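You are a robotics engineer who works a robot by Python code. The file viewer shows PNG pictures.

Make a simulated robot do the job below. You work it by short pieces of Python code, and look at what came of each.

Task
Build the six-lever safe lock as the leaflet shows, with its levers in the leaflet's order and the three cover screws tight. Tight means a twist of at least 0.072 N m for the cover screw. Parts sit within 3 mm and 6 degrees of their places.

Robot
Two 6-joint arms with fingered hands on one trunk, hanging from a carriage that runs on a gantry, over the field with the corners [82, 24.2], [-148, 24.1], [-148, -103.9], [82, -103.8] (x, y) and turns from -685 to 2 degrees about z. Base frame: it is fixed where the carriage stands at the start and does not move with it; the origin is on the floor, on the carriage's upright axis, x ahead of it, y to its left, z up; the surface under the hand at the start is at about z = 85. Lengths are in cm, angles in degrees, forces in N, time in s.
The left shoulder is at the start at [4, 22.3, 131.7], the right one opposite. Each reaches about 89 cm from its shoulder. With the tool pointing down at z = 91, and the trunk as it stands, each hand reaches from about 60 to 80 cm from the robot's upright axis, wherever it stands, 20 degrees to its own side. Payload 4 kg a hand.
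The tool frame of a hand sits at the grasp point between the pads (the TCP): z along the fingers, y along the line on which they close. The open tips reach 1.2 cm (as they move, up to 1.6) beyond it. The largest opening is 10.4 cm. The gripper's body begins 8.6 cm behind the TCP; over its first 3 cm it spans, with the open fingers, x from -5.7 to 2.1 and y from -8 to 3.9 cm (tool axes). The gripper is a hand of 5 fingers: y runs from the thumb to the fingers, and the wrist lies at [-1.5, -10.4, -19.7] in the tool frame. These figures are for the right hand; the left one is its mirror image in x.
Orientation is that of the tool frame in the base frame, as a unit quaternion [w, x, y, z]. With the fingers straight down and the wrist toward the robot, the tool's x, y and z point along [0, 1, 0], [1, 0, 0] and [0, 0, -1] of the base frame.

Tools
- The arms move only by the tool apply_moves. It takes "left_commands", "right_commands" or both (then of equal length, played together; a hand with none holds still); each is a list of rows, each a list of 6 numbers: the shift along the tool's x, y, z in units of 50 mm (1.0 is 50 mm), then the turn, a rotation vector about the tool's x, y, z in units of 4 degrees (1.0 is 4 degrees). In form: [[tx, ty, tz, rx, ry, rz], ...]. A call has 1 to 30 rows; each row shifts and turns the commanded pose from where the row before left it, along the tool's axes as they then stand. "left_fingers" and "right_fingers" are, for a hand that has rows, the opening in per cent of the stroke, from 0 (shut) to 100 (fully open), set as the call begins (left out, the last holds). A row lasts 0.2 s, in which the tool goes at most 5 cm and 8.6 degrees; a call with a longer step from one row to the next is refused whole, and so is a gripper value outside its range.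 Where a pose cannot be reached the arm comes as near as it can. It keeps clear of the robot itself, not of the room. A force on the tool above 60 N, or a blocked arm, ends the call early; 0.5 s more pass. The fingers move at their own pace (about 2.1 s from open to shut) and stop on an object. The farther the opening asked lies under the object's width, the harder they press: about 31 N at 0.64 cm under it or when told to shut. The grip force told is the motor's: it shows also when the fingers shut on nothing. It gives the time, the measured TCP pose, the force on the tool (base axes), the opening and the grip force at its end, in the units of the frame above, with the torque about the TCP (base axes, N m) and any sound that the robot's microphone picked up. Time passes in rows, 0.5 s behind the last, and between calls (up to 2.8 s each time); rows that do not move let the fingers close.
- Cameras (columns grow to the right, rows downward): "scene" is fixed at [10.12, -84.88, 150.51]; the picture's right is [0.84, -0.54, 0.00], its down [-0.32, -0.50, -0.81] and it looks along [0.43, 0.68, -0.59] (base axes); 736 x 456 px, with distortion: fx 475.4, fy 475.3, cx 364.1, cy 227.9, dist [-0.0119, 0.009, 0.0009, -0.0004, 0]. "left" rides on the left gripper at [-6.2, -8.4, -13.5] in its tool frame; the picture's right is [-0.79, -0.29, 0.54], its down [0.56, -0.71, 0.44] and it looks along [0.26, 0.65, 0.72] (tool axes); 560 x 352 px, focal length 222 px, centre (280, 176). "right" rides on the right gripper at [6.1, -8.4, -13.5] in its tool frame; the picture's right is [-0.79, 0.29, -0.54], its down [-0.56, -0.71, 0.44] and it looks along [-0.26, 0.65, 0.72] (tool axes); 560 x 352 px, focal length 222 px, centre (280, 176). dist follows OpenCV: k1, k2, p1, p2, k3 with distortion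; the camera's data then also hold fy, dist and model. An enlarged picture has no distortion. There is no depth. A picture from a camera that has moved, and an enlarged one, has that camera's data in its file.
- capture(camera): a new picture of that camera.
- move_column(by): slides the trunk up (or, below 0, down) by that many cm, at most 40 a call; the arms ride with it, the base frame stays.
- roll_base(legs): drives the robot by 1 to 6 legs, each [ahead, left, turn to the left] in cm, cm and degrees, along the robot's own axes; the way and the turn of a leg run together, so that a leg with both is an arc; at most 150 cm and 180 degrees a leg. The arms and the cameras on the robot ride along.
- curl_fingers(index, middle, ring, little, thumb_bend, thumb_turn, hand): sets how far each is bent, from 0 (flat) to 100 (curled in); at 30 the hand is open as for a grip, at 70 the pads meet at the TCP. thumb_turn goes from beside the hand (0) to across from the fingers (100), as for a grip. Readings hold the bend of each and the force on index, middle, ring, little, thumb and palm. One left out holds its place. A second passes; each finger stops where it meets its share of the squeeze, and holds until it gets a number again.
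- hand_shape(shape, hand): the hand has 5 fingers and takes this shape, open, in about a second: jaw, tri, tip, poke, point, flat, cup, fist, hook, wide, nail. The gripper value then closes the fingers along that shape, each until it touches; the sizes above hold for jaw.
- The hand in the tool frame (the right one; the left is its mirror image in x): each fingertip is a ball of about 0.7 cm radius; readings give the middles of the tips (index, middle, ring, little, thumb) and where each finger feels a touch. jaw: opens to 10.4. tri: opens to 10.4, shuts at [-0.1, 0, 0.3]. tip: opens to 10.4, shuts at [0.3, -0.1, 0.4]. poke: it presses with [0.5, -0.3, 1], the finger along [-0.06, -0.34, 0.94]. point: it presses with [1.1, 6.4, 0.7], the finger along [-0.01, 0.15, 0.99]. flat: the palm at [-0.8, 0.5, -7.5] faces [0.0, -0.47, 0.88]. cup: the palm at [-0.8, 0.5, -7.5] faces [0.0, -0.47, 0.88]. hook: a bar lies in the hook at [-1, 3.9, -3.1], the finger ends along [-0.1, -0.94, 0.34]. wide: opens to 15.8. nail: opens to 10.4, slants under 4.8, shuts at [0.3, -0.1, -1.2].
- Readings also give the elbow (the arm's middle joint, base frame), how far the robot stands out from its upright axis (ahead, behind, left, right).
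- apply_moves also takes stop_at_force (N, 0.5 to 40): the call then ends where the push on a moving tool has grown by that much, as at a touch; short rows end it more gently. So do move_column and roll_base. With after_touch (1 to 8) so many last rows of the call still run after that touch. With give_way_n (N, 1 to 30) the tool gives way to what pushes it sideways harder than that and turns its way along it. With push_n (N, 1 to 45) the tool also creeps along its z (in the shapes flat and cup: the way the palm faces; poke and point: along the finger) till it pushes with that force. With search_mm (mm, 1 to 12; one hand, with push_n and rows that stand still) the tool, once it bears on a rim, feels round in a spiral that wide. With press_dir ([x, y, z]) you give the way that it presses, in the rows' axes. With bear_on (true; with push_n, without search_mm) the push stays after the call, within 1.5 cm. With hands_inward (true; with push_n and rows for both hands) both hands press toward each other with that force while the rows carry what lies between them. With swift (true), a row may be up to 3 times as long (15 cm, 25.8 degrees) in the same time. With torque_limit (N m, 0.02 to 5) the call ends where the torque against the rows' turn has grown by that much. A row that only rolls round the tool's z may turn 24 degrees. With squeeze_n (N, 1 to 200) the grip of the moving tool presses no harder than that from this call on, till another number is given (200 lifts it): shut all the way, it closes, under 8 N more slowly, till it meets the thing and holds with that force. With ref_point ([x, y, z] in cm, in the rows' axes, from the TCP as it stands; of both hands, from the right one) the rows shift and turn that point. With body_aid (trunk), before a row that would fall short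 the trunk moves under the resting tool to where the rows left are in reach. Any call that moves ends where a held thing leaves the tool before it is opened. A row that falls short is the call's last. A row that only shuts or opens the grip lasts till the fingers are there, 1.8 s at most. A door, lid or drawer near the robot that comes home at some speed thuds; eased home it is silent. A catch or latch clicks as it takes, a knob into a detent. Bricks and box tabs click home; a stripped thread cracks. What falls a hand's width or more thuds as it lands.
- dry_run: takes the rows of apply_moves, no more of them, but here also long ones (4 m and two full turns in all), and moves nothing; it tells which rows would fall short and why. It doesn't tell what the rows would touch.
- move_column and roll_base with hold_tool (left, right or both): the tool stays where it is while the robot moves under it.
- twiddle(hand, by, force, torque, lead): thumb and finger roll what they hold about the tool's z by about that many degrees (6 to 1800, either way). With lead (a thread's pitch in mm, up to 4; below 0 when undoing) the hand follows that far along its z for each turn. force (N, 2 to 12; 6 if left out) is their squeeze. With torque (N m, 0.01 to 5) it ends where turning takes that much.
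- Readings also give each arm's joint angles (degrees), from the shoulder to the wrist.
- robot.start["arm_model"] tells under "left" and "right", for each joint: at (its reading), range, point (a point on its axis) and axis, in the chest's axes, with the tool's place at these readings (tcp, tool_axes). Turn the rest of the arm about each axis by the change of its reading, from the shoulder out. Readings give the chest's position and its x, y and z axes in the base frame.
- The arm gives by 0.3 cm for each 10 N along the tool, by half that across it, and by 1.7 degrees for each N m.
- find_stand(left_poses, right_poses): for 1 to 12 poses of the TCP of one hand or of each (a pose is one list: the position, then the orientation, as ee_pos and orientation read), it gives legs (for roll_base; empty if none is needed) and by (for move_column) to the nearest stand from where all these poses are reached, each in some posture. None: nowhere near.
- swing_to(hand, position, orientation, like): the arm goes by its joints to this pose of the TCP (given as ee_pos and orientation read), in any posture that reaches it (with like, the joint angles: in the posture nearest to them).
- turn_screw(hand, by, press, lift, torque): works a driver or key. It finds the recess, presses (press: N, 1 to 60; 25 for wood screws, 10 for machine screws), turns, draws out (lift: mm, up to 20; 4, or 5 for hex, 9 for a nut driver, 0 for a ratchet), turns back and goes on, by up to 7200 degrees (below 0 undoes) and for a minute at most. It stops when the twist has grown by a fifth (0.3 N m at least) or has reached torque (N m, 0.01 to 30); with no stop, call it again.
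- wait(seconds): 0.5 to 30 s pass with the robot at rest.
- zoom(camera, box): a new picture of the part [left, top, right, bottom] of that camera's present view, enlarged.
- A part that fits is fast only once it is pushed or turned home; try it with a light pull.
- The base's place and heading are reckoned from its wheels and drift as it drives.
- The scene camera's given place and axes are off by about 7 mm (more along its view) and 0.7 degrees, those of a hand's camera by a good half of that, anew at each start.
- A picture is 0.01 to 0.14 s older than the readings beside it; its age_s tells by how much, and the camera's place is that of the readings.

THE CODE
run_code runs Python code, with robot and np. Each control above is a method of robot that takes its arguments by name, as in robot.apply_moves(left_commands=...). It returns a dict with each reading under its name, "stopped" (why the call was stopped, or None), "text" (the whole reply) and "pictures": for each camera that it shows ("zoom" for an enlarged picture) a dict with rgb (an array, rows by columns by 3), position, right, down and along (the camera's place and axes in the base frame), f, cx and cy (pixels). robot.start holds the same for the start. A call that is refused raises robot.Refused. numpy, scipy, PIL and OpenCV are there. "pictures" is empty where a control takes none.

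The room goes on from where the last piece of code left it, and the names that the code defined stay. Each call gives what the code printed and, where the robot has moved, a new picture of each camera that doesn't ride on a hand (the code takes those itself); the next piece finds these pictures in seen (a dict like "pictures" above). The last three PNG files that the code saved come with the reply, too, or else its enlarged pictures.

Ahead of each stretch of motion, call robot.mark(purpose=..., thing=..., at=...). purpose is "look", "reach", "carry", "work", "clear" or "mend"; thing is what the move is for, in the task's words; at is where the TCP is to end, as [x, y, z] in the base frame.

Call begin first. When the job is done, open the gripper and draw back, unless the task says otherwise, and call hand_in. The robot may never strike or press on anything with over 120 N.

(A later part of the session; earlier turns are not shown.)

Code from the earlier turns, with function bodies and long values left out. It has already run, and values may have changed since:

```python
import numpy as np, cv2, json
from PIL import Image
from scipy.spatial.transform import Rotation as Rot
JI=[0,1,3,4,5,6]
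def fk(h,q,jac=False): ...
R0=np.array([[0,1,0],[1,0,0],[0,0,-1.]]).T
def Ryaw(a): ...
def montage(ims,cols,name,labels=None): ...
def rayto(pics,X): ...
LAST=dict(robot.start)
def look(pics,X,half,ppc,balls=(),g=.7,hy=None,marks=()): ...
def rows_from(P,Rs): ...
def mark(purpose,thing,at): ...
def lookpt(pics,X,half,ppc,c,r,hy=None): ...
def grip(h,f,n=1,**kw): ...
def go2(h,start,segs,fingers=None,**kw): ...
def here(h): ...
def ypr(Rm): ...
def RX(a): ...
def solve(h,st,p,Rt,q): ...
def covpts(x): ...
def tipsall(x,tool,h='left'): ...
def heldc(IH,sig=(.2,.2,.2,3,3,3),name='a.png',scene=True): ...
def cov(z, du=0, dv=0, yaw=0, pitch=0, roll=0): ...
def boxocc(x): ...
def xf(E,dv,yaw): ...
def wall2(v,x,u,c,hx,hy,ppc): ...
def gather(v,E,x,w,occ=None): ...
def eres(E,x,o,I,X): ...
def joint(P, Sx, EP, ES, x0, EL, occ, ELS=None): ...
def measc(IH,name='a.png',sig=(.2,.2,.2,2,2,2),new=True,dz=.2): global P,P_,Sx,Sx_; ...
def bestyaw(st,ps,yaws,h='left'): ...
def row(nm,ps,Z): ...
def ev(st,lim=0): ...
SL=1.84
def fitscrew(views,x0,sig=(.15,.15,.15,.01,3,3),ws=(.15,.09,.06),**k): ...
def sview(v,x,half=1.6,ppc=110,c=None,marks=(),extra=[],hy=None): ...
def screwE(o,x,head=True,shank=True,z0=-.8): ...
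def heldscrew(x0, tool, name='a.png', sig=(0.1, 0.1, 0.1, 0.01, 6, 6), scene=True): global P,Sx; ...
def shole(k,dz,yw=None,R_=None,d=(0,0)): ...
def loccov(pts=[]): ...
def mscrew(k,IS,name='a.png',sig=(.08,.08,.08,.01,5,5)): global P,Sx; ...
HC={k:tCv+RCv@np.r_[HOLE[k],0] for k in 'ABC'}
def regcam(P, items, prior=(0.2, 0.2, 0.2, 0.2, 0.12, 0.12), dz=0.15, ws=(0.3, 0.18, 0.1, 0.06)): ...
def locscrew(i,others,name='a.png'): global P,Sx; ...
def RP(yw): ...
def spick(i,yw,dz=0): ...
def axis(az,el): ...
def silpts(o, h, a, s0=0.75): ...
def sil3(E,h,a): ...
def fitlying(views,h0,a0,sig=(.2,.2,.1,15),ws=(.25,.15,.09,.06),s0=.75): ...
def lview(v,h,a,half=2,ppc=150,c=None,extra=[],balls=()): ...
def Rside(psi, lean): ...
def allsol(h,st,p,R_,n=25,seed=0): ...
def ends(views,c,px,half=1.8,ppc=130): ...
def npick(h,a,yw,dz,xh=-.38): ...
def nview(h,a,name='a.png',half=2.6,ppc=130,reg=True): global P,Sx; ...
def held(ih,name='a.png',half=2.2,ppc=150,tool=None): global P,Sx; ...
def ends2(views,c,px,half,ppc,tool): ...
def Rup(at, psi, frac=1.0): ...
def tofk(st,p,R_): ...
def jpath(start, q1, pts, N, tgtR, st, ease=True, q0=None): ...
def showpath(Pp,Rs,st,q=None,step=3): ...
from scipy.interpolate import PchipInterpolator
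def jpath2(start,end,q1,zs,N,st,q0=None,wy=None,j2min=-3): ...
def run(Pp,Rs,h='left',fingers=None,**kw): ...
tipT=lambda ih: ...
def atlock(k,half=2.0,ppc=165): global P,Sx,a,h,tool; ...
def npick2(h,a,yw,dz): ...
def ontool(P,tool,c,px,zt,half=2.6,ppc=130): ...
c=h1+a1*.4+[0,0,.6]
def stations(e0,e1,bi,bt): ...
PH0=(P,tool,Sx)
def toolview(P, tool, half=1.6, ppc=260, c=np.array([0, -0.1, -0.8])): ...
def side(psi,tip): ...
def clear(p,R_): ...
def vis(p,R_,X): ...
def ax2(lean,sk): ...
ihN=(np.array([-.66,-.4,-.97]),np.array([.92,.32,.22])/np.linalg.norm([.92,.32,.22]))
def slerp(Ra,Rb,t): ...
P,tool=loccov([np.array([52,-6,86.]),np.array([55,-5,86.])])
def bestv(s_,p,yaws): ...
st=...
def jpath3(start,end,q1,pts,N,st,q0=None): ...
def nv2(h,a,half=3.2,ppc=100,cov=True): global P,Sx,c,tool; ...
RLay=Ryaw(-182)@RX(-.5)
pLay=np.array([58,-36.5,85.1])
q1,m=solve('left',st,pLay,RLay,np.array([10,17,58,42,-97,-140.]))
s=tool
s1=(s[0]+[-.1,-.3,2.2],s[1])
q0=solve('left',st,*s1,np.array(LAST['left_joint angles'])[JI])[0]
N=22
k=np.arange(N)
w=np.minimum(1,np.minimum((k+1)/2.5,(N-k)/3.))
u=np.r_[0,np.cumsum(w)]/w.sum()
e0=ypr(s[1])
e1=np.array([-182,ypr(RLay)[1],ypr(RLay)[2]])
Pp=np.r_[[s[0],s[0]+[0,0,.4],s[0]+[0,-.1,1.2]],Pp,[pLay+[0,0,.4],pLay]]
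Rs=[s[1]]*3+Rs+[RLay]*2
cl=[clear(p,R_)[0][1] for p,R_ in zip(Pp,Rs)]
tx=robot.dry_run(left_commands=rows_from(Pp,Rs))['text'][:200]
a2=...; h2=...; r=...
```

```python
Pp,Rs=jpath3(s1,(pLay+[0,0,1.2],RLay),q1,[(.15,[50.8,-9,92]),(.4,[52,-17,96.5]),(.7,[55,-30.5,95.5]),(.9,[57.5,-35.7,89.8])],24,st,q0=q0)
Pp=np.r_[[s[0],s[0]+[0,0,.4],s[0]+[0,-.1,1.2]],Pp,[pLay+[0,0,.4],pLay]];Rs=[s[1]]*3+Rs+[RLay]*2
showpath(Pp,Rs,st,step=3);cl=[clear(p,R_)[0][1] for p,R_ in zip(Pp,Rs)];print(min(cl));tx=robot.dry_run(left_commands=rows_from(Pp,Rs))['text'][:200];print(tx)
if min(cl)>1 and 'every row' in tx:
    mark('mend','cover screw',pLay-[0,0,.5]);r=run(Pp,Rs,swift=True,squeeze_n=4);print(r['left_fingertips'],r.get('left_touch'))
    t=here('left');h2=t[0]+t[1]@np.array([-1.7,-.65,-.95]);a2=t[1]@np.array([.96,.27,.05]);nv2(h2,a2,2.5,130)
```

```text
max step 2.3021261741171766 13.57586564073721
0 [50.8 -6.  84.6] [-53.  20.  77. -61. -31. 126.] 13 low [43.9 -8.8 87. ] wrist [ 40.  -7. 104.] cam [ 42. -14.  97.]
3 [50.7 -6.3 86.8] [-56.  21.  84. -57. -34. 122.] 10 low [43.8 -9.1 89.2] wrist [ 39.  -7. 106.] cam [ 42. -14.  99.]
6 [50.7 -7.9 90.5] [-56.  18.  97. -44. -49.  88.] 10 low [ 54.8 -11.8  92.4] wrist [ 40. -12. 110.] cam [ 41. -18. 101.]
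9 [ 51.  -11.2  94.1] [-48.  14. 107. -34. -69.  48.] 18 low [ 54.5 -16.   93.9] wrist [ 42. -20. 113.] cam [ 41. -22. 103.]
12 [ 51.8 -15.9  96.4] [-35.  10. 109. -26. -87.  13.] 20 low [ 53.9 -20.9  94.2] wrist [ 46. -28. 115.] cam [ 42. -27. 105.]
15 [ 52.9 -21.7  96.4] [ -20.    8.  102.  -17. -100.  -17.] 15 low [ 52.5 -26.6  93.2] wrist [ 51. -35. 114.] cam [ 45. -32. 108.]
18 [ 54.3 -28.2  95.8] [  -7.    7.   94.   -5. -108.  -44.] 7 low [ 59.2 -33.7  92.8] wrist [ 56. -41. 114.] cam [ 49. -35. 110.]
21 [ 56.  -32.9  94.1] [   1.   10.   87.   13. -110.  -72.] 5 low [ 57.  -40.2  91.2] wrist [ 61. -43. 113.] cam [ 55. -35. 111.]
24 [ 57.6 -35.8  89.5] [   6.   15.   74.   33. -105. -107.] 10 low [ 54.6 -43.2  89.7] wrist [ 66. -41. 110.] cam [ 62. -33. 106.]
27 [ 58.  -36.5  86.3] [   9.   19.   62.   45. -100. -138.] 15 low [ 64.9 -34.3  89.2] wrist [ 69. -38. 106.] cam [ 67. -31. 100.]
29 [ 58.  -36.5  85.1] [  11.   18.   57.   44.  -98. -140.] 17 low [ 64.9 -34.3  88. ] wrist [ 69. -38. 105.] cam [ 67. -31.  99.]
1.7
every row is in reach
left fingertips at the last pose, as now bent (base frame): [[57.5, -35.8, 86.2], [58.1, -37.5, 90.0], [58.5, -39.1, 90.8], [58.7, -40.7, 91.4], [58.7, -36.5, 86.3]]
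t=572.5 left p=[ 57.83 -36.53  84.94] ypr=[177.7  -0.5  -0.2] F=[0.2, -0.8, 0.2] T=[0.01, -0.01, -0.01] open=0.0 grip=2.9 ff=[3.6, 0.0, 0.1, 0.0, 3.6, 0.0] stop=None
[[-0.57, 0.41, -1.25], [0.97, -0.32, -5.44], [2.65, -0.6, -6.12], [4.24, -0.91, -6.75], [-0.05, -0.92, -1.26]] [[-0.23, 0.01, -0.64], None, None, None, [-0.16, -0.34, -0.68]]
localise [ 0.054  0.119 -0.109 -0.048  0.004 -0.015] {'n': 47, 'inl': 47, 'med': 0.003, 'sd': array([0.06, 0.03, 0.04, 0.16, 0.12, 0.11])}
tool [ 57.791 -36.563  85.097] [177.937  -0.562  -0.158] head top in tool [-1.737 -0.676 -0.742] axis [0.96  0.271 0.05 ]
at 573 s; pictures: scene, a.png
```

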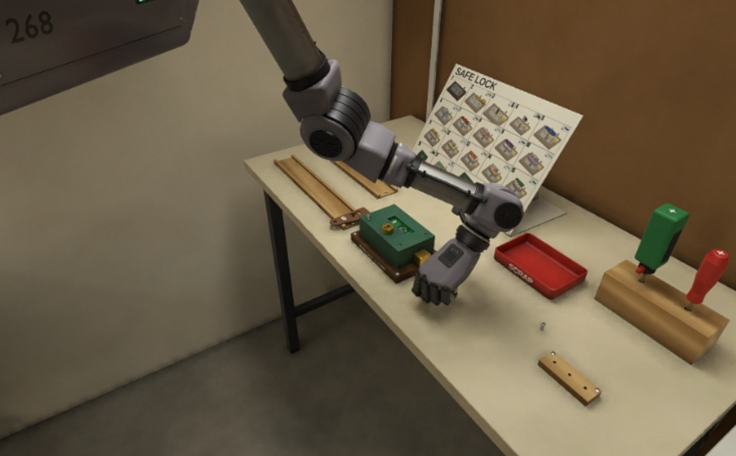

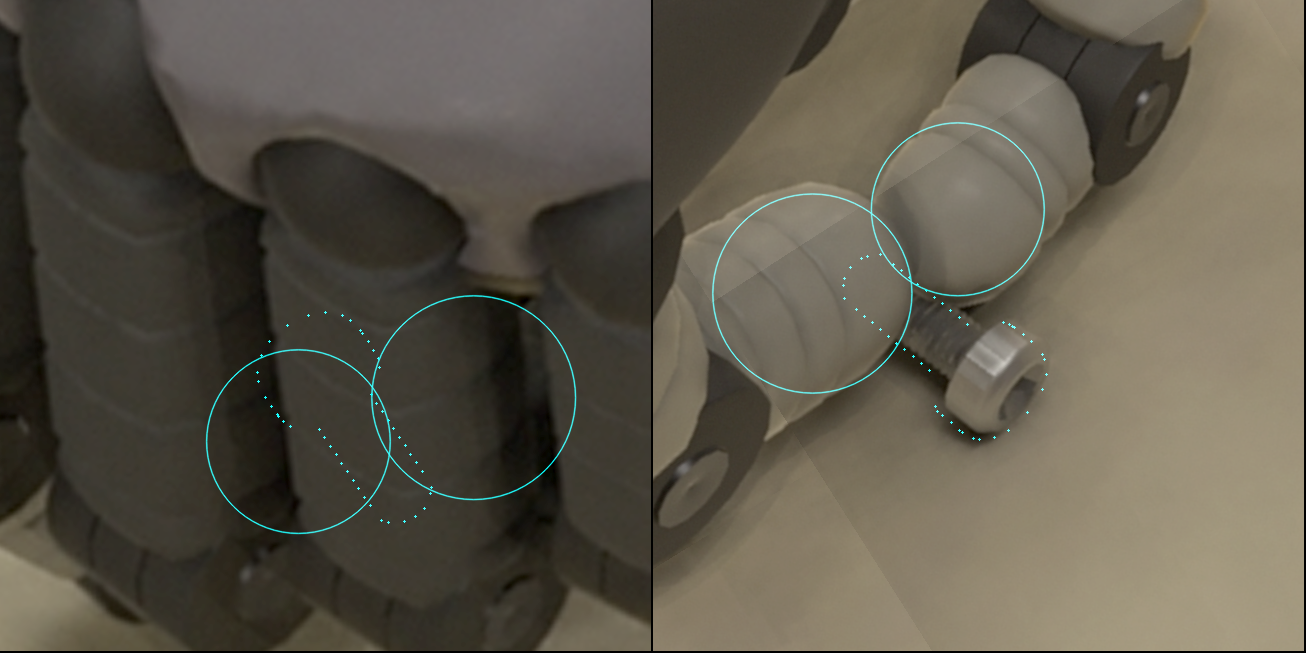

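```python
r=go2('left',tool,[(tool[0]+[0,0,-.45],tool[1],1)],stop_at_force=2.5)
r=grip('left',19,2);print(r.get('left_touch'))
h2=tool[0]+tool[1]@np.array([-1.7,-.65,0]);h2[2]=85.52;a2=tool[1]@np.array([.955,.26,.14]);nv2(h2,a2,2.6,130)
```

```text
t=573.6 left p=[ 57.67 -36.54  84.59] ypr=[177.7  -0.6  -0.2] F=[0.2, -0.2, 1.4] T=[0.01, -0.02, 0.02] open=0.0 grip=2.9 ff=[3.7, 0.0, 0.0, 0.0, 4.1, 0.1] stop=stopped in row 1 (left hand): the force on the tool changed by as much as was asked; the commanded pose now lies on the row's line, as far along as the tool got
stopped in row 1 (left hand): the force on the tool changed by as much as was asked; the commanded pose now lies on the row's line, as far along as the tool got
t=575.1 left p=[ 57.68 -36.54  84.57] ypr=[177.7  -0.5  -0.2] F=[0.1, 0.1, -0.5] T=[-0.01, 0.01, 0.02] open=1.8 grip=0.0 ff=[0.0, 0.0, 0.0, 0.1, 0.0, 0.0] stop=None
tips [[-0.65, 1.62, -1.2], [0.93, -0.44, -4.66], [2.66, -0.72, -5.55], [4.2, -0.95, -6.21], [0.03, -1.8, -1.24]]
None
localise [ 0.086 -0.033 -0.048 -0.022  0.001 -0.019] {'n': 50, 'inl': 50, 'med': 0.003, 'sd': array([0.06, 0.03, 0.04, 0.15, 0.12, 0.11])}
tool [ 57.775 -36.573  84.751] [177.934  -0.595  -0.239] head top in tool [-1.714 -0.658 -0.768] axis [0.955 0.26  0.139]
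at 575 s; pictures: scene, a.png
```

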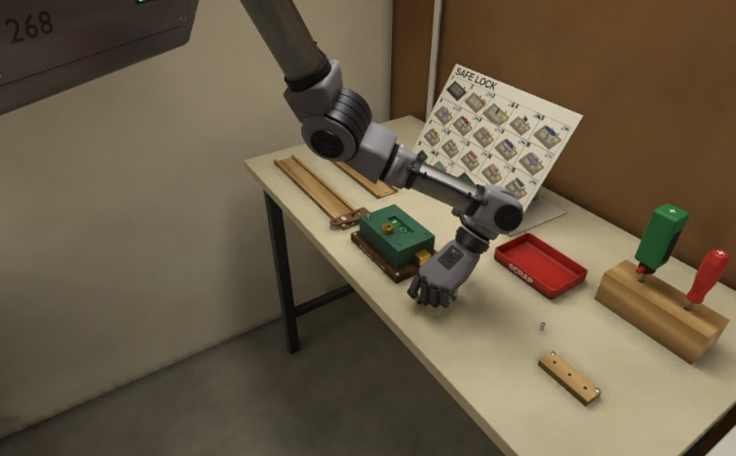

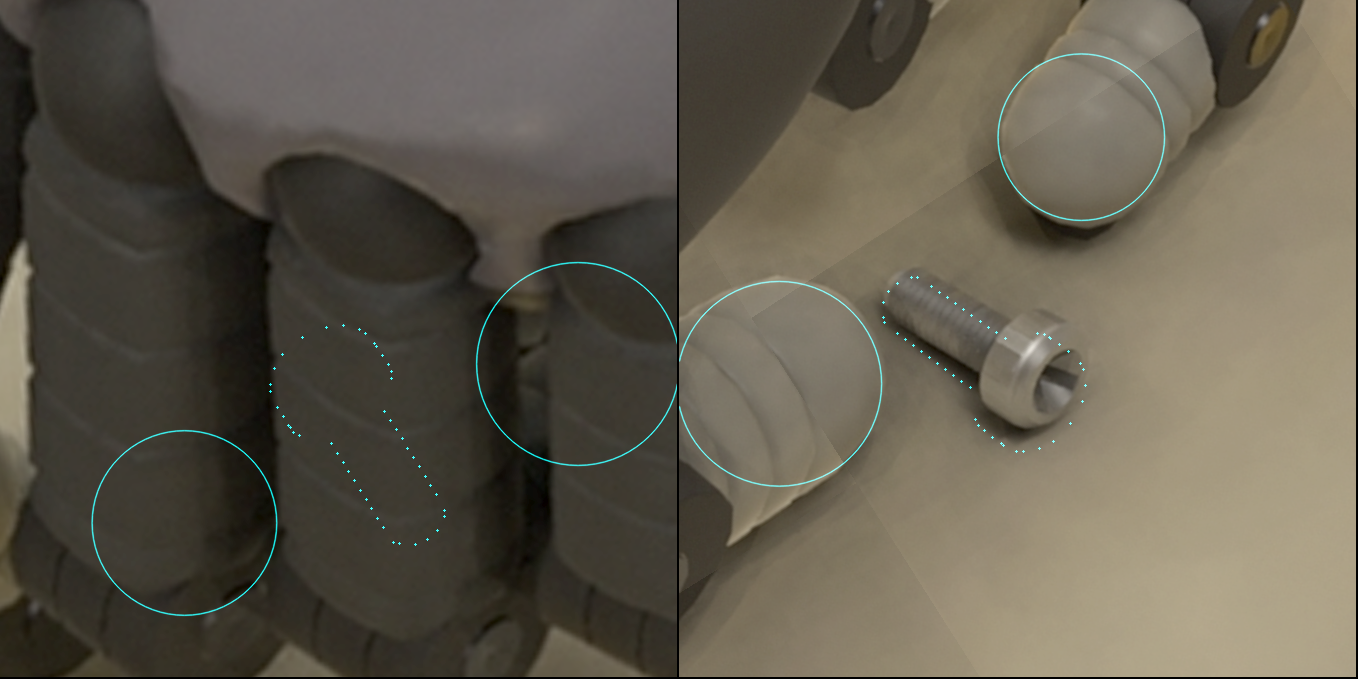

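```python
e=[ontool(P,tool,c,(378,381),-.77),ontool(P,tool,c,(229,295),-.54)];d=e[1]-e[0];ang=np.degrees(np.arctan2(d[1],d[0]));print(e,ang)
h2=tool[0]+tool[1]@e[0];a2=tool[1]@d/np.linalg.norm(d)
yw=ypr(tool[1])[0]+(14-ang);R_=Ryaw(yw)@RX(-.5);p=np.r_[h2[:2],0]-R_@np.array([-.68,-.17,0]);p[2]=tool[0][2]-.05;print(yw,p-tool[0])
mark('reach','cover screw',p-[0,0,.2])
r=go2('left',tool,[(tool[0]*.6+p*.4+[0,0,.1],slerp(tool[1],R_,.4),1),(p,R_,2)])
r=grip('left',19,3,push_n=3,squeeze_n=5);print(r.get('left_touch'))
nv2(h2,a2,2.6,130)
```

```text
[array([-1.609, -0.4  , -0.77 ]), array([-0.012, -0.126, -0.54 ])] 9.737690193477091
182.19620189542746 [ 0.322  0.904 -0.05 ]
t=576.2 left p=[ 58.15 -35.52  84.65] ypr=[-178.2   -0.3   -0.3] F=[-0.1, 0.2, -0.2] T=[-0.03, 0.0, -0.01] open=1.8 grip=0.1 ff=[0.0, 0.0, 0.0, 0.0, 0.0, 0.1] stop=None
t=577.0 left p=[ 58.21 -35.48  84.39] ypr=[-178.2   -0.4   -0.4] F=[0.0, -0.6, 2.7] T=[-0.02, -0.03, 0.02] open=1.84 grip=0.0 ff=[0.1, 0.0, 0.1, 0.0, 2.6, 0.0] stop=None
tips [[-0.65, 1.62, -1.2], [0.93, -0.44, -4.66], [2.66, -0.72, -5.55], [4.2, -0.95, -6.21], [0.03, -1.8, -1.24]]
[None, None, None, None, [-0.49, -1.31, -0.51]]
localise [ 0.072  0.106 -0.242 -0.057  0.015 -0.006] {'n': 67, 'inl': 62, 'med': 0.005, 'sd': array([0.04, 0.01, 0.03, 0.14, 0.12, 0.11])}
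tool [ 58.092 -35.582  84.625] [-178.07    -0.467   -0.28 ] head top in tool [-0.598 -0.162 -0.898] axis [0.962 0.235 0.14 ]
at 577 s; pictures: scene, a.png
```

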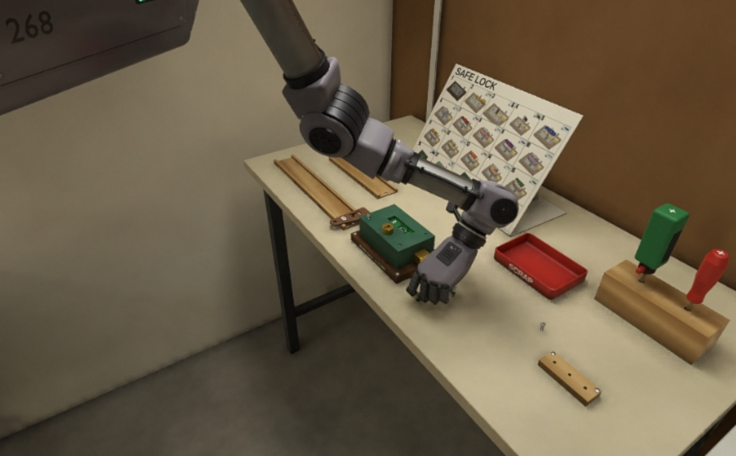

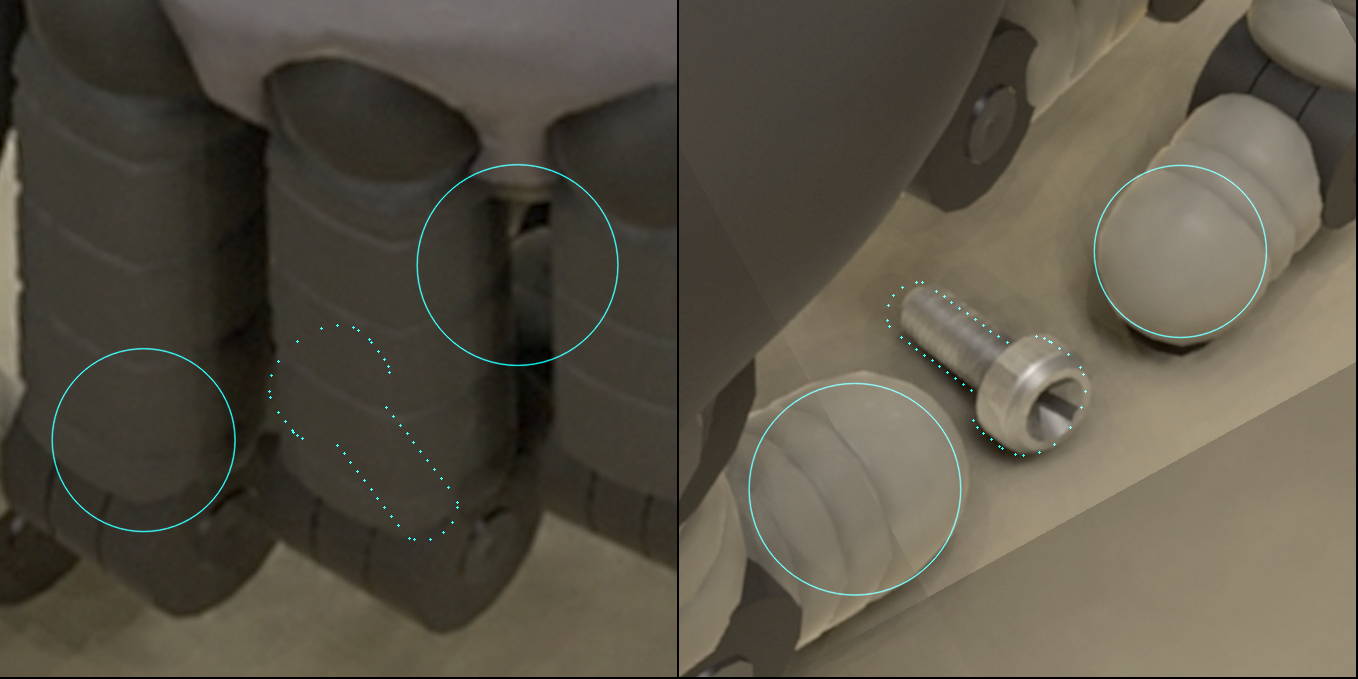

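```python
e=[ontool(P,tool,c,(378,411),-.98),ontool(P,tool,c,(248,308),-.75)];bi=ontool(P,tool,c,(502,256),-1.2);bt=ontool(P,tool,c,(182,479),-1.3);print(e,bi,bt,stations(*e,bi,bt))
ih=ihN;RB=Rup(ih[1],18,.9);pB=HC['B']+[-.1,0,.8]-RB@tipT(ih);q1,m=solve('left',st,pB,RB,np.array([-9,-4,57,-65,-93,-127.]));print(q1,m)
def carryB(s,N=17):
    s1=(s[0]+[0,0,1.4],s[1]);q0=solve('left',st,*s1,np.array(LAST['left_joint angles'])[JI])[0]
    Pp,Rs=jpath3(s1,(pB,RB),q1,[(.25,[56.5,-35,91.5]),(.55,[55,-31.5,96.3]),(.85,[55.8,-27,96])],N,st,q0=q0)
    return np.r_[[s[0],s[0]+[0,0,.5]],Pp],[s[1]]*2+Rs
Pp,Rs=carryB(tool);showpath(Pp,Rs,st,step=2);print([clear(p,R_)[0] for p,R_ in zip(Pp,Rs)]);print(robot.dry_run(left_commands=rows_from(Pp,Rs))['text'][:100])
```

```text
[array([-0.669, -0.175, -0.98 ]), array([ 0.925,  0.262, -0.75 ])] [-0.687  1.578 -1.2  ] [ 0.014 -1.735 -1.3  ] ([0.26, 0.34], np.float64(15.3))
[  -9.962   -3.751   59.869  -64.172  -93.284 -128.711] 6.248806293307726
max step 1.6258547450175818 6.337422935939934
0 [ 58.1 -35.6  84.6] [  10.   19.   57.   46.  -96. -138.] 19 low [ 65.1 -41.2  87.5] wrist [ 69. -37. 104.] cam [ 66. -29.  98.]
2 [ 58.1 -35.6  86. ] [   8.   20.   62.   48.  -99. -135.] 16 low [ 65.1 -41.2  88.9] wrist [ 69. -37. 106.] cam [ 66. -29.  99.]
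4 [ 57.6 -35.5  87.9] [   6.   18.   71.   39. -104. -129.] 11 low [ 52.8 -41.5  90. ] wrist [ 67. -39. 108.] cam [ 65. -31. 102.]
6 [ 56.7 -35.1  90.7] [   4.   12.   78.   23. -112. -126.] 3 low [ 51.4 -41.   91.2] wrist [ 63. -43. 111.] cam [ 63. -34. 107.]
8 [ 55.9 -34.3  93.4] [   3.    5.   81.    4. -115. -128.] -9 low [ 50.1 -39.6  92.3] wrist [ 59. -46. 112.] cam [ 60. -36. 110.]
10 [ 55.2 -32.6  95.8] [   0.   -0.   84.  -14. -115. -133.] -9 low [ 49.  -36.9  93.3] wrist [ 55. -47. 113.] cam [ 57. -37. 112.]
12 [ 55.  -30.7  96.3] [  -3.   -4.   81.  -31. -115. -137.] 0 low [ 48.8 -33.9  92.6] wrist [ 51. -47. 111.] cam [ 54. -37. 112.]
14 [ 55.3 -28.6  96.2] [  -6.   -6.   77.  -44. -108. -138.] 4 low [ 49.2 -30.4  91.5] wrist [ 48. -46. 108.] cam [ 52. -37. 111.]
16 [ 55.9 -26.8  95.9] [ -10.   -6.   72.  -55. -101. -136.] 4 low [ 50.2 -27.1  90.4] wrist [ 45. -44. 105.] cam [ 50. -36. 109.]
18 [ 57.4 -25.6  94.2] [ -10.   -4.   62.  -63.  -95. -130.] 6 low [ 52.3 -24.7  88.2] wrist [ 43. -42. 101.] cam [ 49. -35. 106.]
19 [ 57.8 -25.3  93.7] [ -10.   -4.   60.  -64.  -93. -129.] 6 low [ 52.7 -24.3  87.7] wrist [ 43. -41. 100.] cam [ 49. -35. 105.]
[('iP', np.float64(6.8)), ('iP', np.float64(6.8)), ('iP', np.float64(6.8)), ('iP', np.float64(6.9)), ('iD', np.float64(6.9)), ('iD', np.float64(6.8)), ('iD', np.float64(6.6)), ('iD', np.float64(6.5)), ('iD', np.float64(6.4)), ('iD', np.float64(6.3)), ('iD', np.float64(6.3)), ('iD', np.float64(6.0)), ('iD', np.float64(5.5)), ('iD', np.float64(4.9)), ('iD', np.float64(4.5)), ('iD', np.float64(4.2)), ('rP', np.float64(3.6)), ('mP', np.float64(2.5)), ('mP', np.float64(1.4)), ('mP', np.float64(0.8))]
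left hand would fall short: row 8, 9, 10 (row 8: joint 5 at its end (1 is at the shoulder); short by
at 577 s; pictures: scene
```

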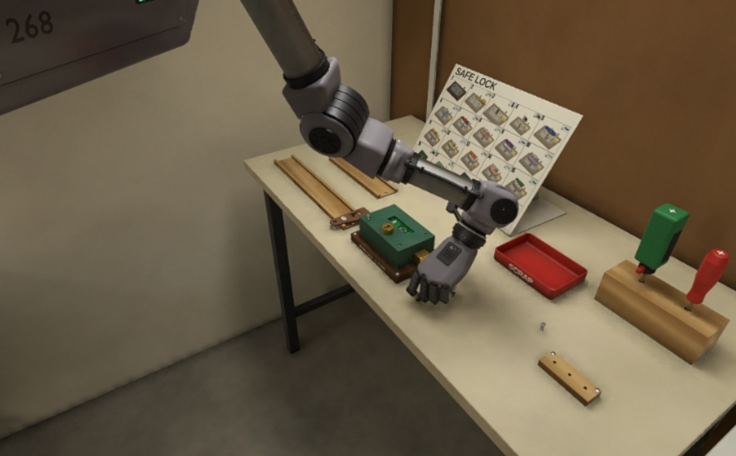

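```python
def jpath4(start,end,q1,pts,N,st,q0,bump=np.zeros(6)):
    k=np.arange(N);w=np.minimum(1,np.minimum((k+1)/2.,(N-k)/2.5));u=np.r_[0,np.cumsum(w)]/w.sum()
    Pp=PchipInterpolator([0]+[a for a,_ in pts]+[1],np.array([start[0]]+[b for _,b in pts]+[end[0]],float))(u)
    Rs=[tofk(st,*fk('left',q0+(q1-q0)*t+np.array(bump)*np.sin(np.pi*t)))[1] for t in u]
    e0=Rot.from_matrix(start[1]@Rs[0].T).as_rotvec();e1=Rot.from_matrix(end[1]@Rs[-1].T).as_rotvec()
    return Pp,[Rot.from_rotvec(e0*(1-t)+e1*t).as_matrix()@R_ for t,R_ in zip(u,Rs)]
def carryB(s,N=14):
    s1=(s[0]+[0,0,1.4],s[1]);q0=solve('left',st,*s1,np.array(LAST['left_joint angles'])[JI])[0]
    Pp,Rs=jpath4(s1,(pB,RB),q1,[(.25,[57.3,-34.8,90.5]),(.55,[56.3,-31,94.6]),(.85,[56.3,-27,94.8])],N,st,q0,[0,0,0,0,9,0])
    return np.r_[[s[0],s[0]+[0,0,.5]],Pp],[s[1]]*2+Rs
Pp,Rs=carryB(tool);showpath(Pp,Rs,st,step=2);print([float(clear(p,R_)[0][1]) for p,R_ in zip(Pp,Rs)]);print(robot.dry_run(left_commands=rows_from(Pp,Rs))['text'][:100])
# calibrate the one-view estimate on the earlier two-view picture
Pm,Rr=toolview(PH0[0],PH0[1]);C0=Rr@np.array([0,-.1,-.8])
def oneview(Pv,tv,ph,pt,tips,L=1.616):
    Pm,Rr=toolview(Pv,tv);R=[]
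    for px in(ph,pt):
        o,d=rayto(Pm,lookpt(Pm,C0,1.3,250,*px));R.append((o@Rr,d@Rr))
    mid=np.mean(tips,0);(o,d),(o2,d2)=R;H=o+d*(mid[1]-.10-o[1])/d[1]
    b=(H-o2)@d2;T=o2+d2*(b+np.sqrt(b*b-((H-o2)@(H-o2)-L*L)));print('head',H,'tip',T,'axis',(T-H)/L);return H,(T-H)/L
oneview(PH0[0],PH0[1],(325,210),(318,519),[[-0.65,0.59,-1.19],[0.0,-1.04,-1.38]]);print(C0)
for X_ in(np.array([-0.591,-0.325,-0.989]),np.array([0.906,0.212,-0.702])):
    o=Pm[0]['position'];d=C0-o;D=np.linalg.norm(d);d/=D;ex=np.cross(d,[0,0,1.]);ex/=np.linalg.norm(ex);ey=np.cross(d,ex);B=Rr@X_;Y=o+(B-o)*D/((B-o)@d)-C0;print(325+Y@ex*250,325+Y@ey*250)
```

```text
max step 1.7402486793981793 7.555115657016166
0 [ 58.1 -35.6  84.6] [  10.   19.   57.   46.  -96. -138.] 19 low [ 65.1 -41.2  87.5] wrist [ 69. -37. 104.] cam [ 66. -29.  98.]
2 [ 58.1 -35.6  86. ] [   8.   20.   62.   48.  -99. -135.] 16 low [ 65.1 -41.2  88.9] wrist [ 69. -37. 106.] cam [ 66. -29.  99.]
4 [ 57.7 -35.4  88.3] [   3.   17.   75.   35. -103. -127.] 12 low [ 52.8 -41.4  89.9] wrist [ 65. -40. 109.] cam [ 64. -31. 103.]
6 [ 57.2 -34.6  90.9] [   0.   10.   84.   14. -109. -126.] 6 low [ 51.6 -40.3  90.7] wrist [ 60. -43. 112.] cam [ 61. -33. 107.]
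8 [ 56.5 -32.7  93.6] [  -3.    3.   88.   -7. -111. -132.] 4 low [ 50.5 -37.4  91.6] wrist [ 55. -44. 113.] cam [ 58. -34. 111.]
10 [ 56.3 -30.5  94.6] [  -6.   -2.   86.  -27. -107. -137.] 8 low [ 50.1 -33.9  91.1] wrist [ 51. -44. 111.] cam [ 55. -35. 111.]
12 [ 56.3 -28.3  94.8] [  -9.   -5.   79.  -43. -101. -138.] 5 low [ 50.2 -30.1  90. ] wrist [ 47. -44. 108.] cam [ 52. -35. 110.]
14 [ 56.6 -26.4  94.6] [ -11.   -5.   70.  -57.  -96. -134.] 5 low [ 51.  -26.4  88.9] wrist [ 44. -42. 103.] cam [ 49. -35. 107.]
16 [ 57.8 -25.3  93.7] [ -10.   -4.   60.  -64.  -93. -129.] 6 low [ 52.7 -24.3  87.7] wrist [ 43. -41. 100.] cam [ 49. -35. 105.]
[6.8, 6.8, 6.8, 6.9, 6.7, 6.4, 6.0, 5.2, 4.5, 3.9, 3.3, 2.8, 2.6, 2.6, 2.3, 1.4, 0.8]
every row is in reach
left fingertips at the last pose, as now bent (base frame): [[56.2, -23.9, 93.
head [-0.576 -0.325 -0.959] tip [ 0.933  0.202 -0.721] axis [0.934 0.326 0.147]
[-0.777 -0.094  0.193]
320.66187988556703 209.65286216249592
316.62262909468416 510.959731465937
at 577 s; pictures: scene
```

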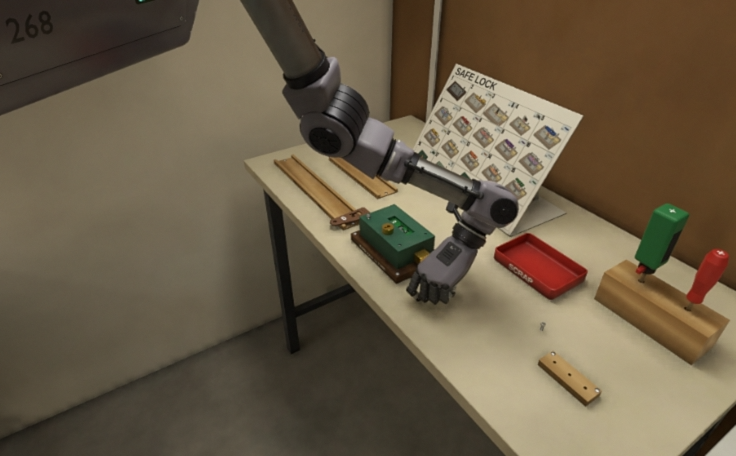

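```python
mark('work','cover screw',tool[0])
r=grip('left',0,4,push_n=3,squeeze_n=5);print(r.get('left_touch'))
def hview(name='c.png'):
    Pm,Rr=toolview(P,tool);Q=Rr@tool[1].T;ring=np.array([[.31*np.cos(t),.31*np.sin(t),0] for t in np.arange(24)*np.pi/12])+HC['B']
    ring=np.c_[(ring-tool[0])@Q.T,np.zeros((24,3))]
    Image.fromarray(lview(Pm,Rr@ih[0],Rr@ih[1],1.7,250,c=C0,extra=[(ring,np.zeros(6))])).save(name)
if r['left_opening']>.36 and not r['stopped']:
    P,tool=loccov([h2]);Pp,Rs=carryB(tool);mark('carry','cover screw',pB-[0,0,1.2])
    r=run(Pp,Rs,squeeze_n=3);print(r['left_fingertips'],r.get('left_touch'))
    P,tool=loccov([HC['B'],HC['B']+[0,0,2]]);print('tip-hole',tool[0]+tool[1]@tipT(ih)-HC['B'])
else:P,tool=loccov([h2])
hview()
```

```text
t=578.3 left p=[ 58.25 -35.43  84.4 ] ypr=[-178.2   -0.4   -0.4] F=[0.1, 0.0, 2.2] T=[0.04, -0.03, -0.01] open=0.67 grip=4.4 ff=[3.3, 0.1, 0.0, 0.1, 3.4, 0.0] stop=None
tips [[-0.68, 0.7, -1.28], [1.01, -0.22, -5.09], [2.6, -0.76, -5.87], [4.2, -0.86, -6.45], [-0.1, -1.08, -1.41]]
[[-0.51, 0.29, -1.1], None, None, None, [-0.22, -0.52, -1.07]]
localise [-0.007 -0.035 -0.11  -0.009  0.006 -0.012] {'n': 67, 'inl': 62, 'med': 0.006, 'sd': array([0.04, 0.01, 0.03, 0.14, 0.12, 0.11])}
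t=581.9 left p=[ 57.78 -25.14  93.4 ] ypr=[111.9  17.3 -76.9] F=[0.3, -0.7, 0.1] T=[-0.01, 0.0, 0.01] open=0.43 grip=3.7 ff=[2.0, 0.0, 0.1, 0.0, 2.0, 0.1] stop=None
[[-0.72, 0.72, -1.14], [1.04, -0.26, -5.27], [2.7, -0.62, -6.12], [4.24, -0.93, -6.65], [-0.07, -1.08, -1.37]] [[-0.52, 0.21, -0.82], None, None, None, [-0.29, -0.61, -0.81]]
localise [-0.047  0.061  0.012 -0.022  0.085 -0.041] {'n': 211, 'inl': 185, 'med': 0.014, 'sd': array([0.02, 0.02, 0.01, 0.09, 0.07, 0.08])}
tip-hole [-0.1    0.001  0.68 ]
at 582 s; pictures: scene, c.png
```

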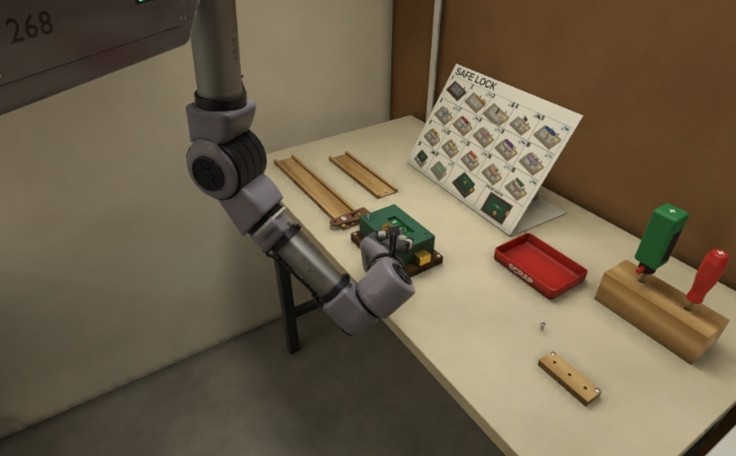

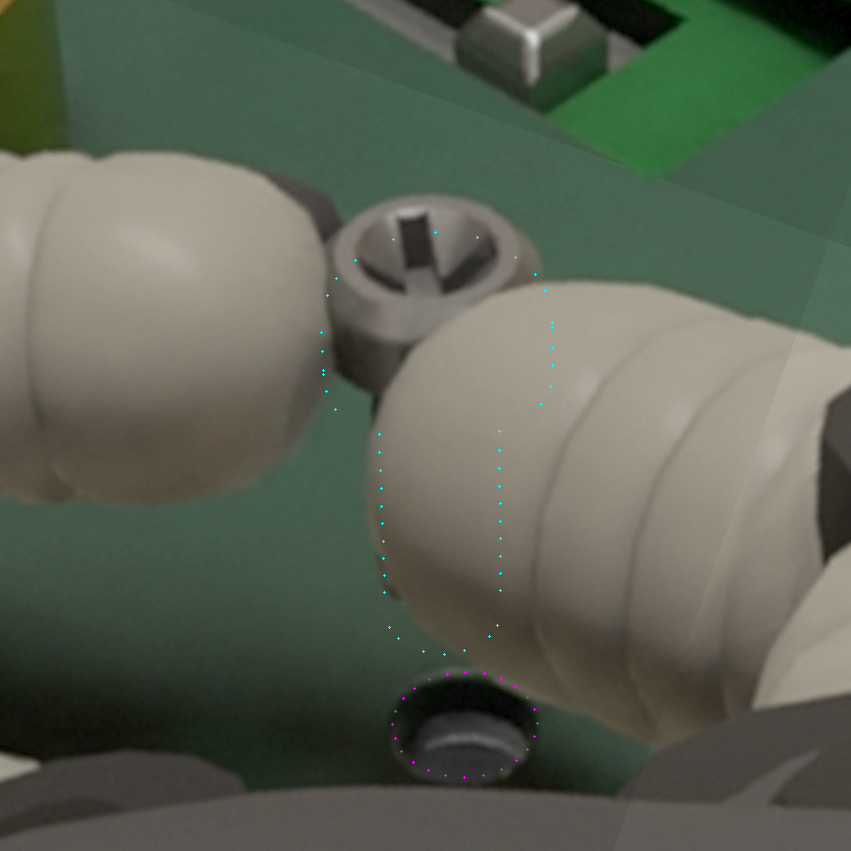

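```python
ims=[]
for Pv,tv in((PH0[0],PH0[1]),(P,tool)):
    Pm,Rr=toolview(Pv,tv);ims.append(look(Pm,C0,.8,420,hy=1.15,g=.55))
montage(ims,2,'a.png')
H,ax=oneview(P,tool,(327,153),(335,451),np.array(LAST['left_fingertips'])[[0,4]])
print('tip-hole',tool[0]+tool[1]@(H+SL*ax)-HC['B'],'axis',tool[1]@ax)
```

```text
head [-0.742 -0.28  -0.784] tip [ 0.757  0.223 -0.449] axis [0.927 0.311 0.207]
tip-hole [0.021 0.166 0.68 ] axis [-0.01   0.007 -1.   ]
at 582 s; pictures: a.png
```

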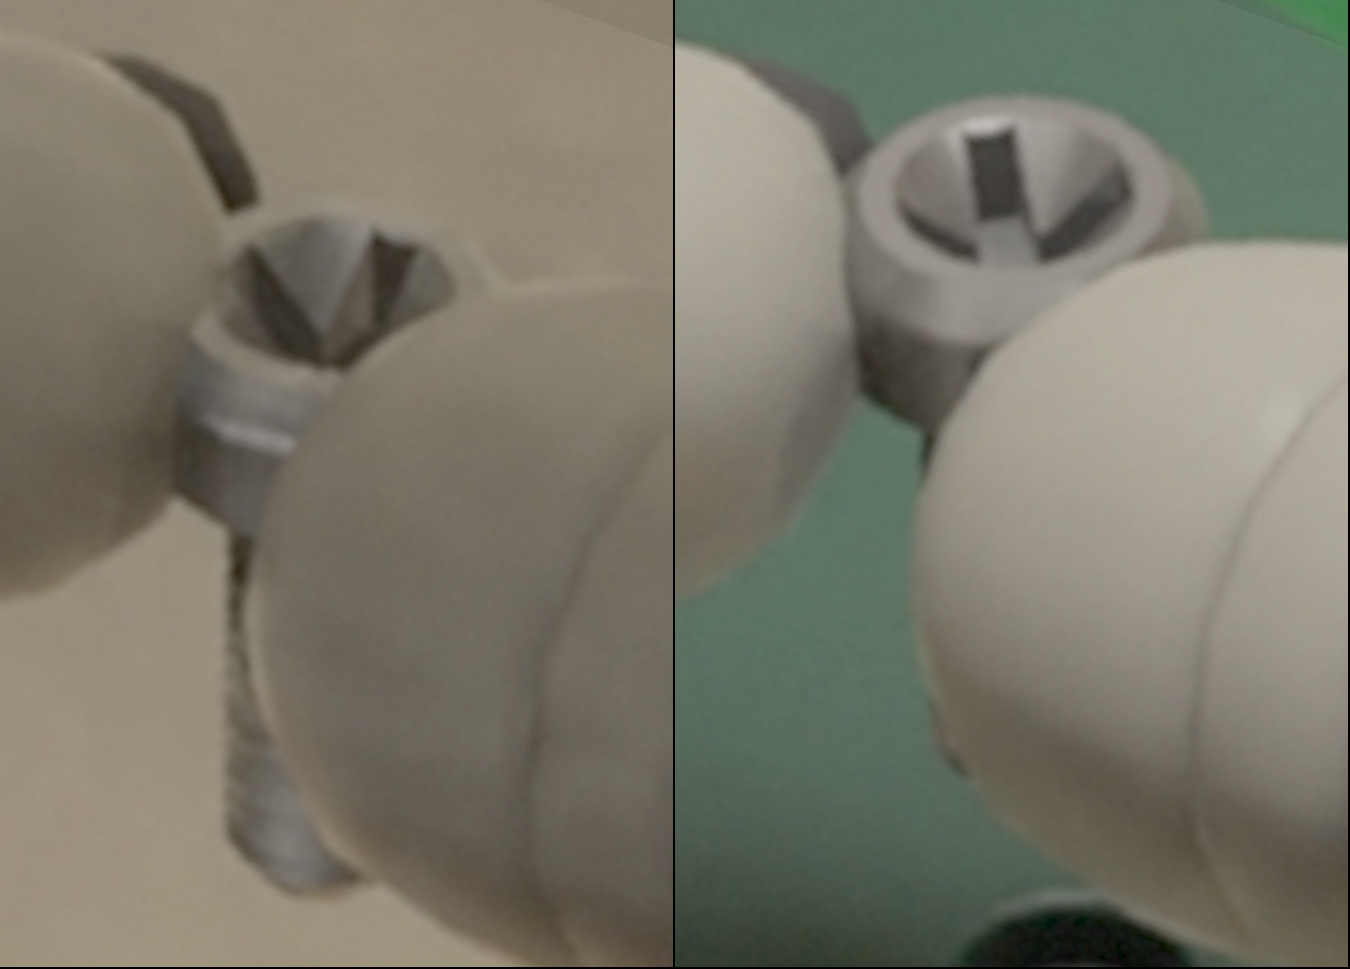

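```python
H,ax=oneview(P,tool,(327,153),(339,458),np.array(LAST['left_fingertips'])[[0,4]]);H=H-.04*np.array([.34,.5,.79]);ih=(H,ax)
d=tool[0]+tool[1]@tipT(ih)-HC['B'];print(d)
PB0=(P,tool)
r=go2('left',tool,[(tool[0]-d*[1,1,.5],tool[1],1),(tool[0]-d+[0,0,.1],tool[1],1)],squeeze_n=3);print(r['left_fingertips'],r.get('left_touch'))
P,tool=loccov([HC['B'],HC['B']+[0,0,2]]);print('tip-hole',tool[0]+tool[1]@tipT(ih)-HC['B']);hview()
def cmp2(name='a.png'):
    ims=[]
    for Pv,tv in(PB0,(P,tool)):
        Pm,Rr=toolview(Pv,tv);ims.append(look(Pm,C0,.8,420,hy=1.15,g=.55))
    montage(ims,2,name)
cmp2()
```

```text
head [-0.742 -0.28  -0.784] tip [ 0.773  0.192 -0.479] axis [0.938 0.292 0.189]
[-0.021  0.095  0.706]
t=582.6 left p=[ 57.83 -25.21  92.86] ypr=[112.   17.6 -76.9] F=[0.6, 0.0, -0.2] T=[-0.03, -0.01, 0.02] open=0.43 grip=3.2 ff=[1.9, 0.0, 0.0, 0.0, 2.2, 0.0] stop=None
[[-0.72, 0.72, -1.14], [1.04, -0.26, -5.27], [2.7, -0.62, -6.12], [4.24, -0.93, -6.65], [-0.07, -1.08, -1.37]] [[-0.49, 0.29, -0.86], None, None, None, [-0.31, -0.56, -0.79]]
localise [-0.077  0.084 -0.131  0.014  0.07  -0.095] {'n': 216, 'inl': 186, 'med': 0.014, 'sd': array([0.02, 0.02, 0.01, 0.09, 0.06, 0.07])}
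tip-hole [-0.009  0.071  0.147]
at 583 s; pictures: scene, c.png, a.png
```

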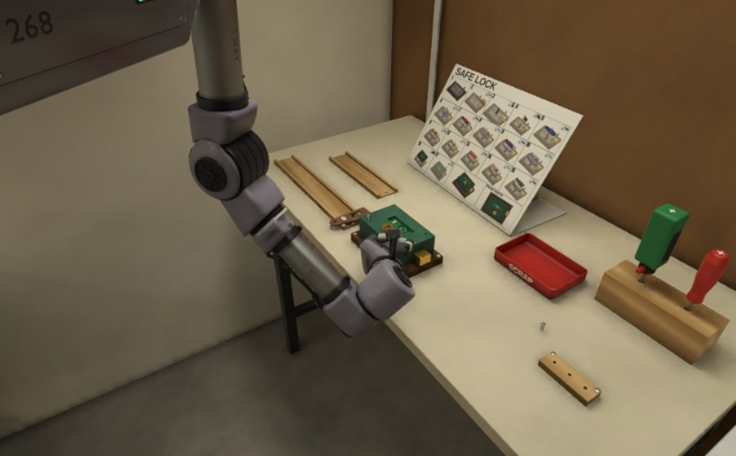

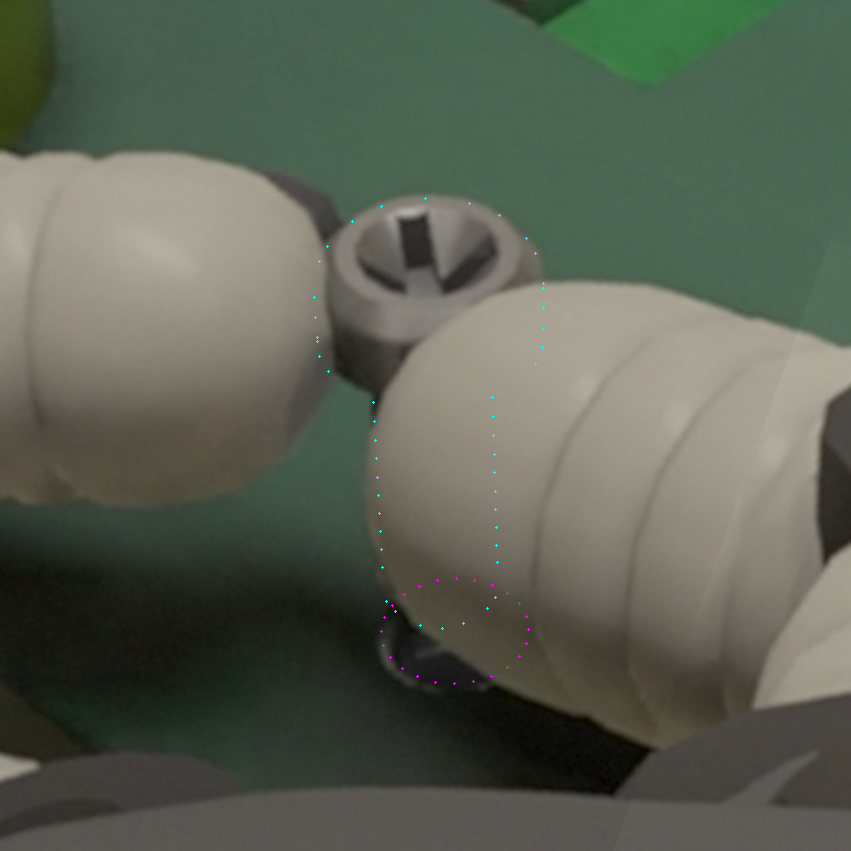

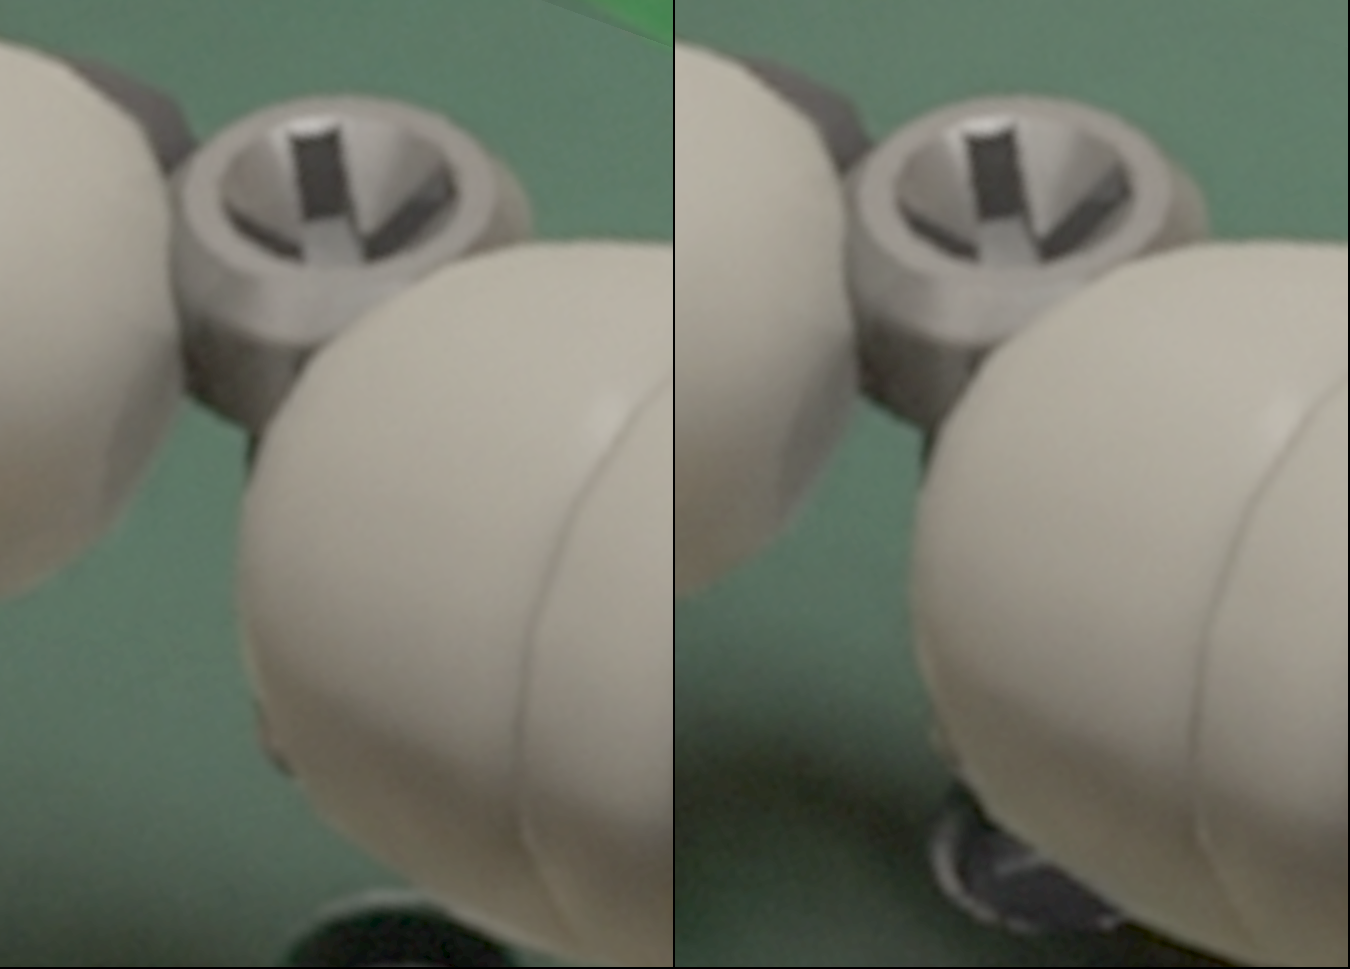

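```python
r=go2('left',tool,[(tool[0]+[-.01,-.09,-.06],tool[1],1),(tool[0]+[-.01,-.09,-.36],tool[1],2)],squeeze_n=3,stop_at_force=2);print(r['left_fingertips'],r.get('left_touch'))
P,tool=loccov([HC['B'],HC['B']+[0,0,2]]);print('tip-hole',tool[0]+tool[1]@tipT(ih)-HC['B']);hview();cmp2()
```

```text
t=583.7 left p=[ 57.88 -25.39  92.52] ypr=[112.   17.5 -76.8] F=[0.5, 0.7, 0.6] T=[-0.03, 0.01, 0.06] open=0.31 grip=2.9 ff=[2.6, 0.0, 0.0, 0.0, 2.6, 0.0] stop=None
[[-0.54, 0.71, -1.16], [1.04, -0.26, -5.27], [2.65, -0.63, -6.1], [4.24, -0.93, -6.65], [0.02, -1.03, -1.29]] [[-0.53, 0.22, -0.78], None, None, None, [-0.3, -0.67, -0.72]]
localise [ 0.017  0.163 -0.217  0.083  0.034 -0.069] {'n': 219, 'inl': 193, 'med': 0.013, 'sd': array([0.02, 0.02, 0.01, 0.09, 0.06, 0.07])}
tip-hole [-0.038 -0.122 -0.241]
at 584 s; pictures: scene, c.png, a.png
```

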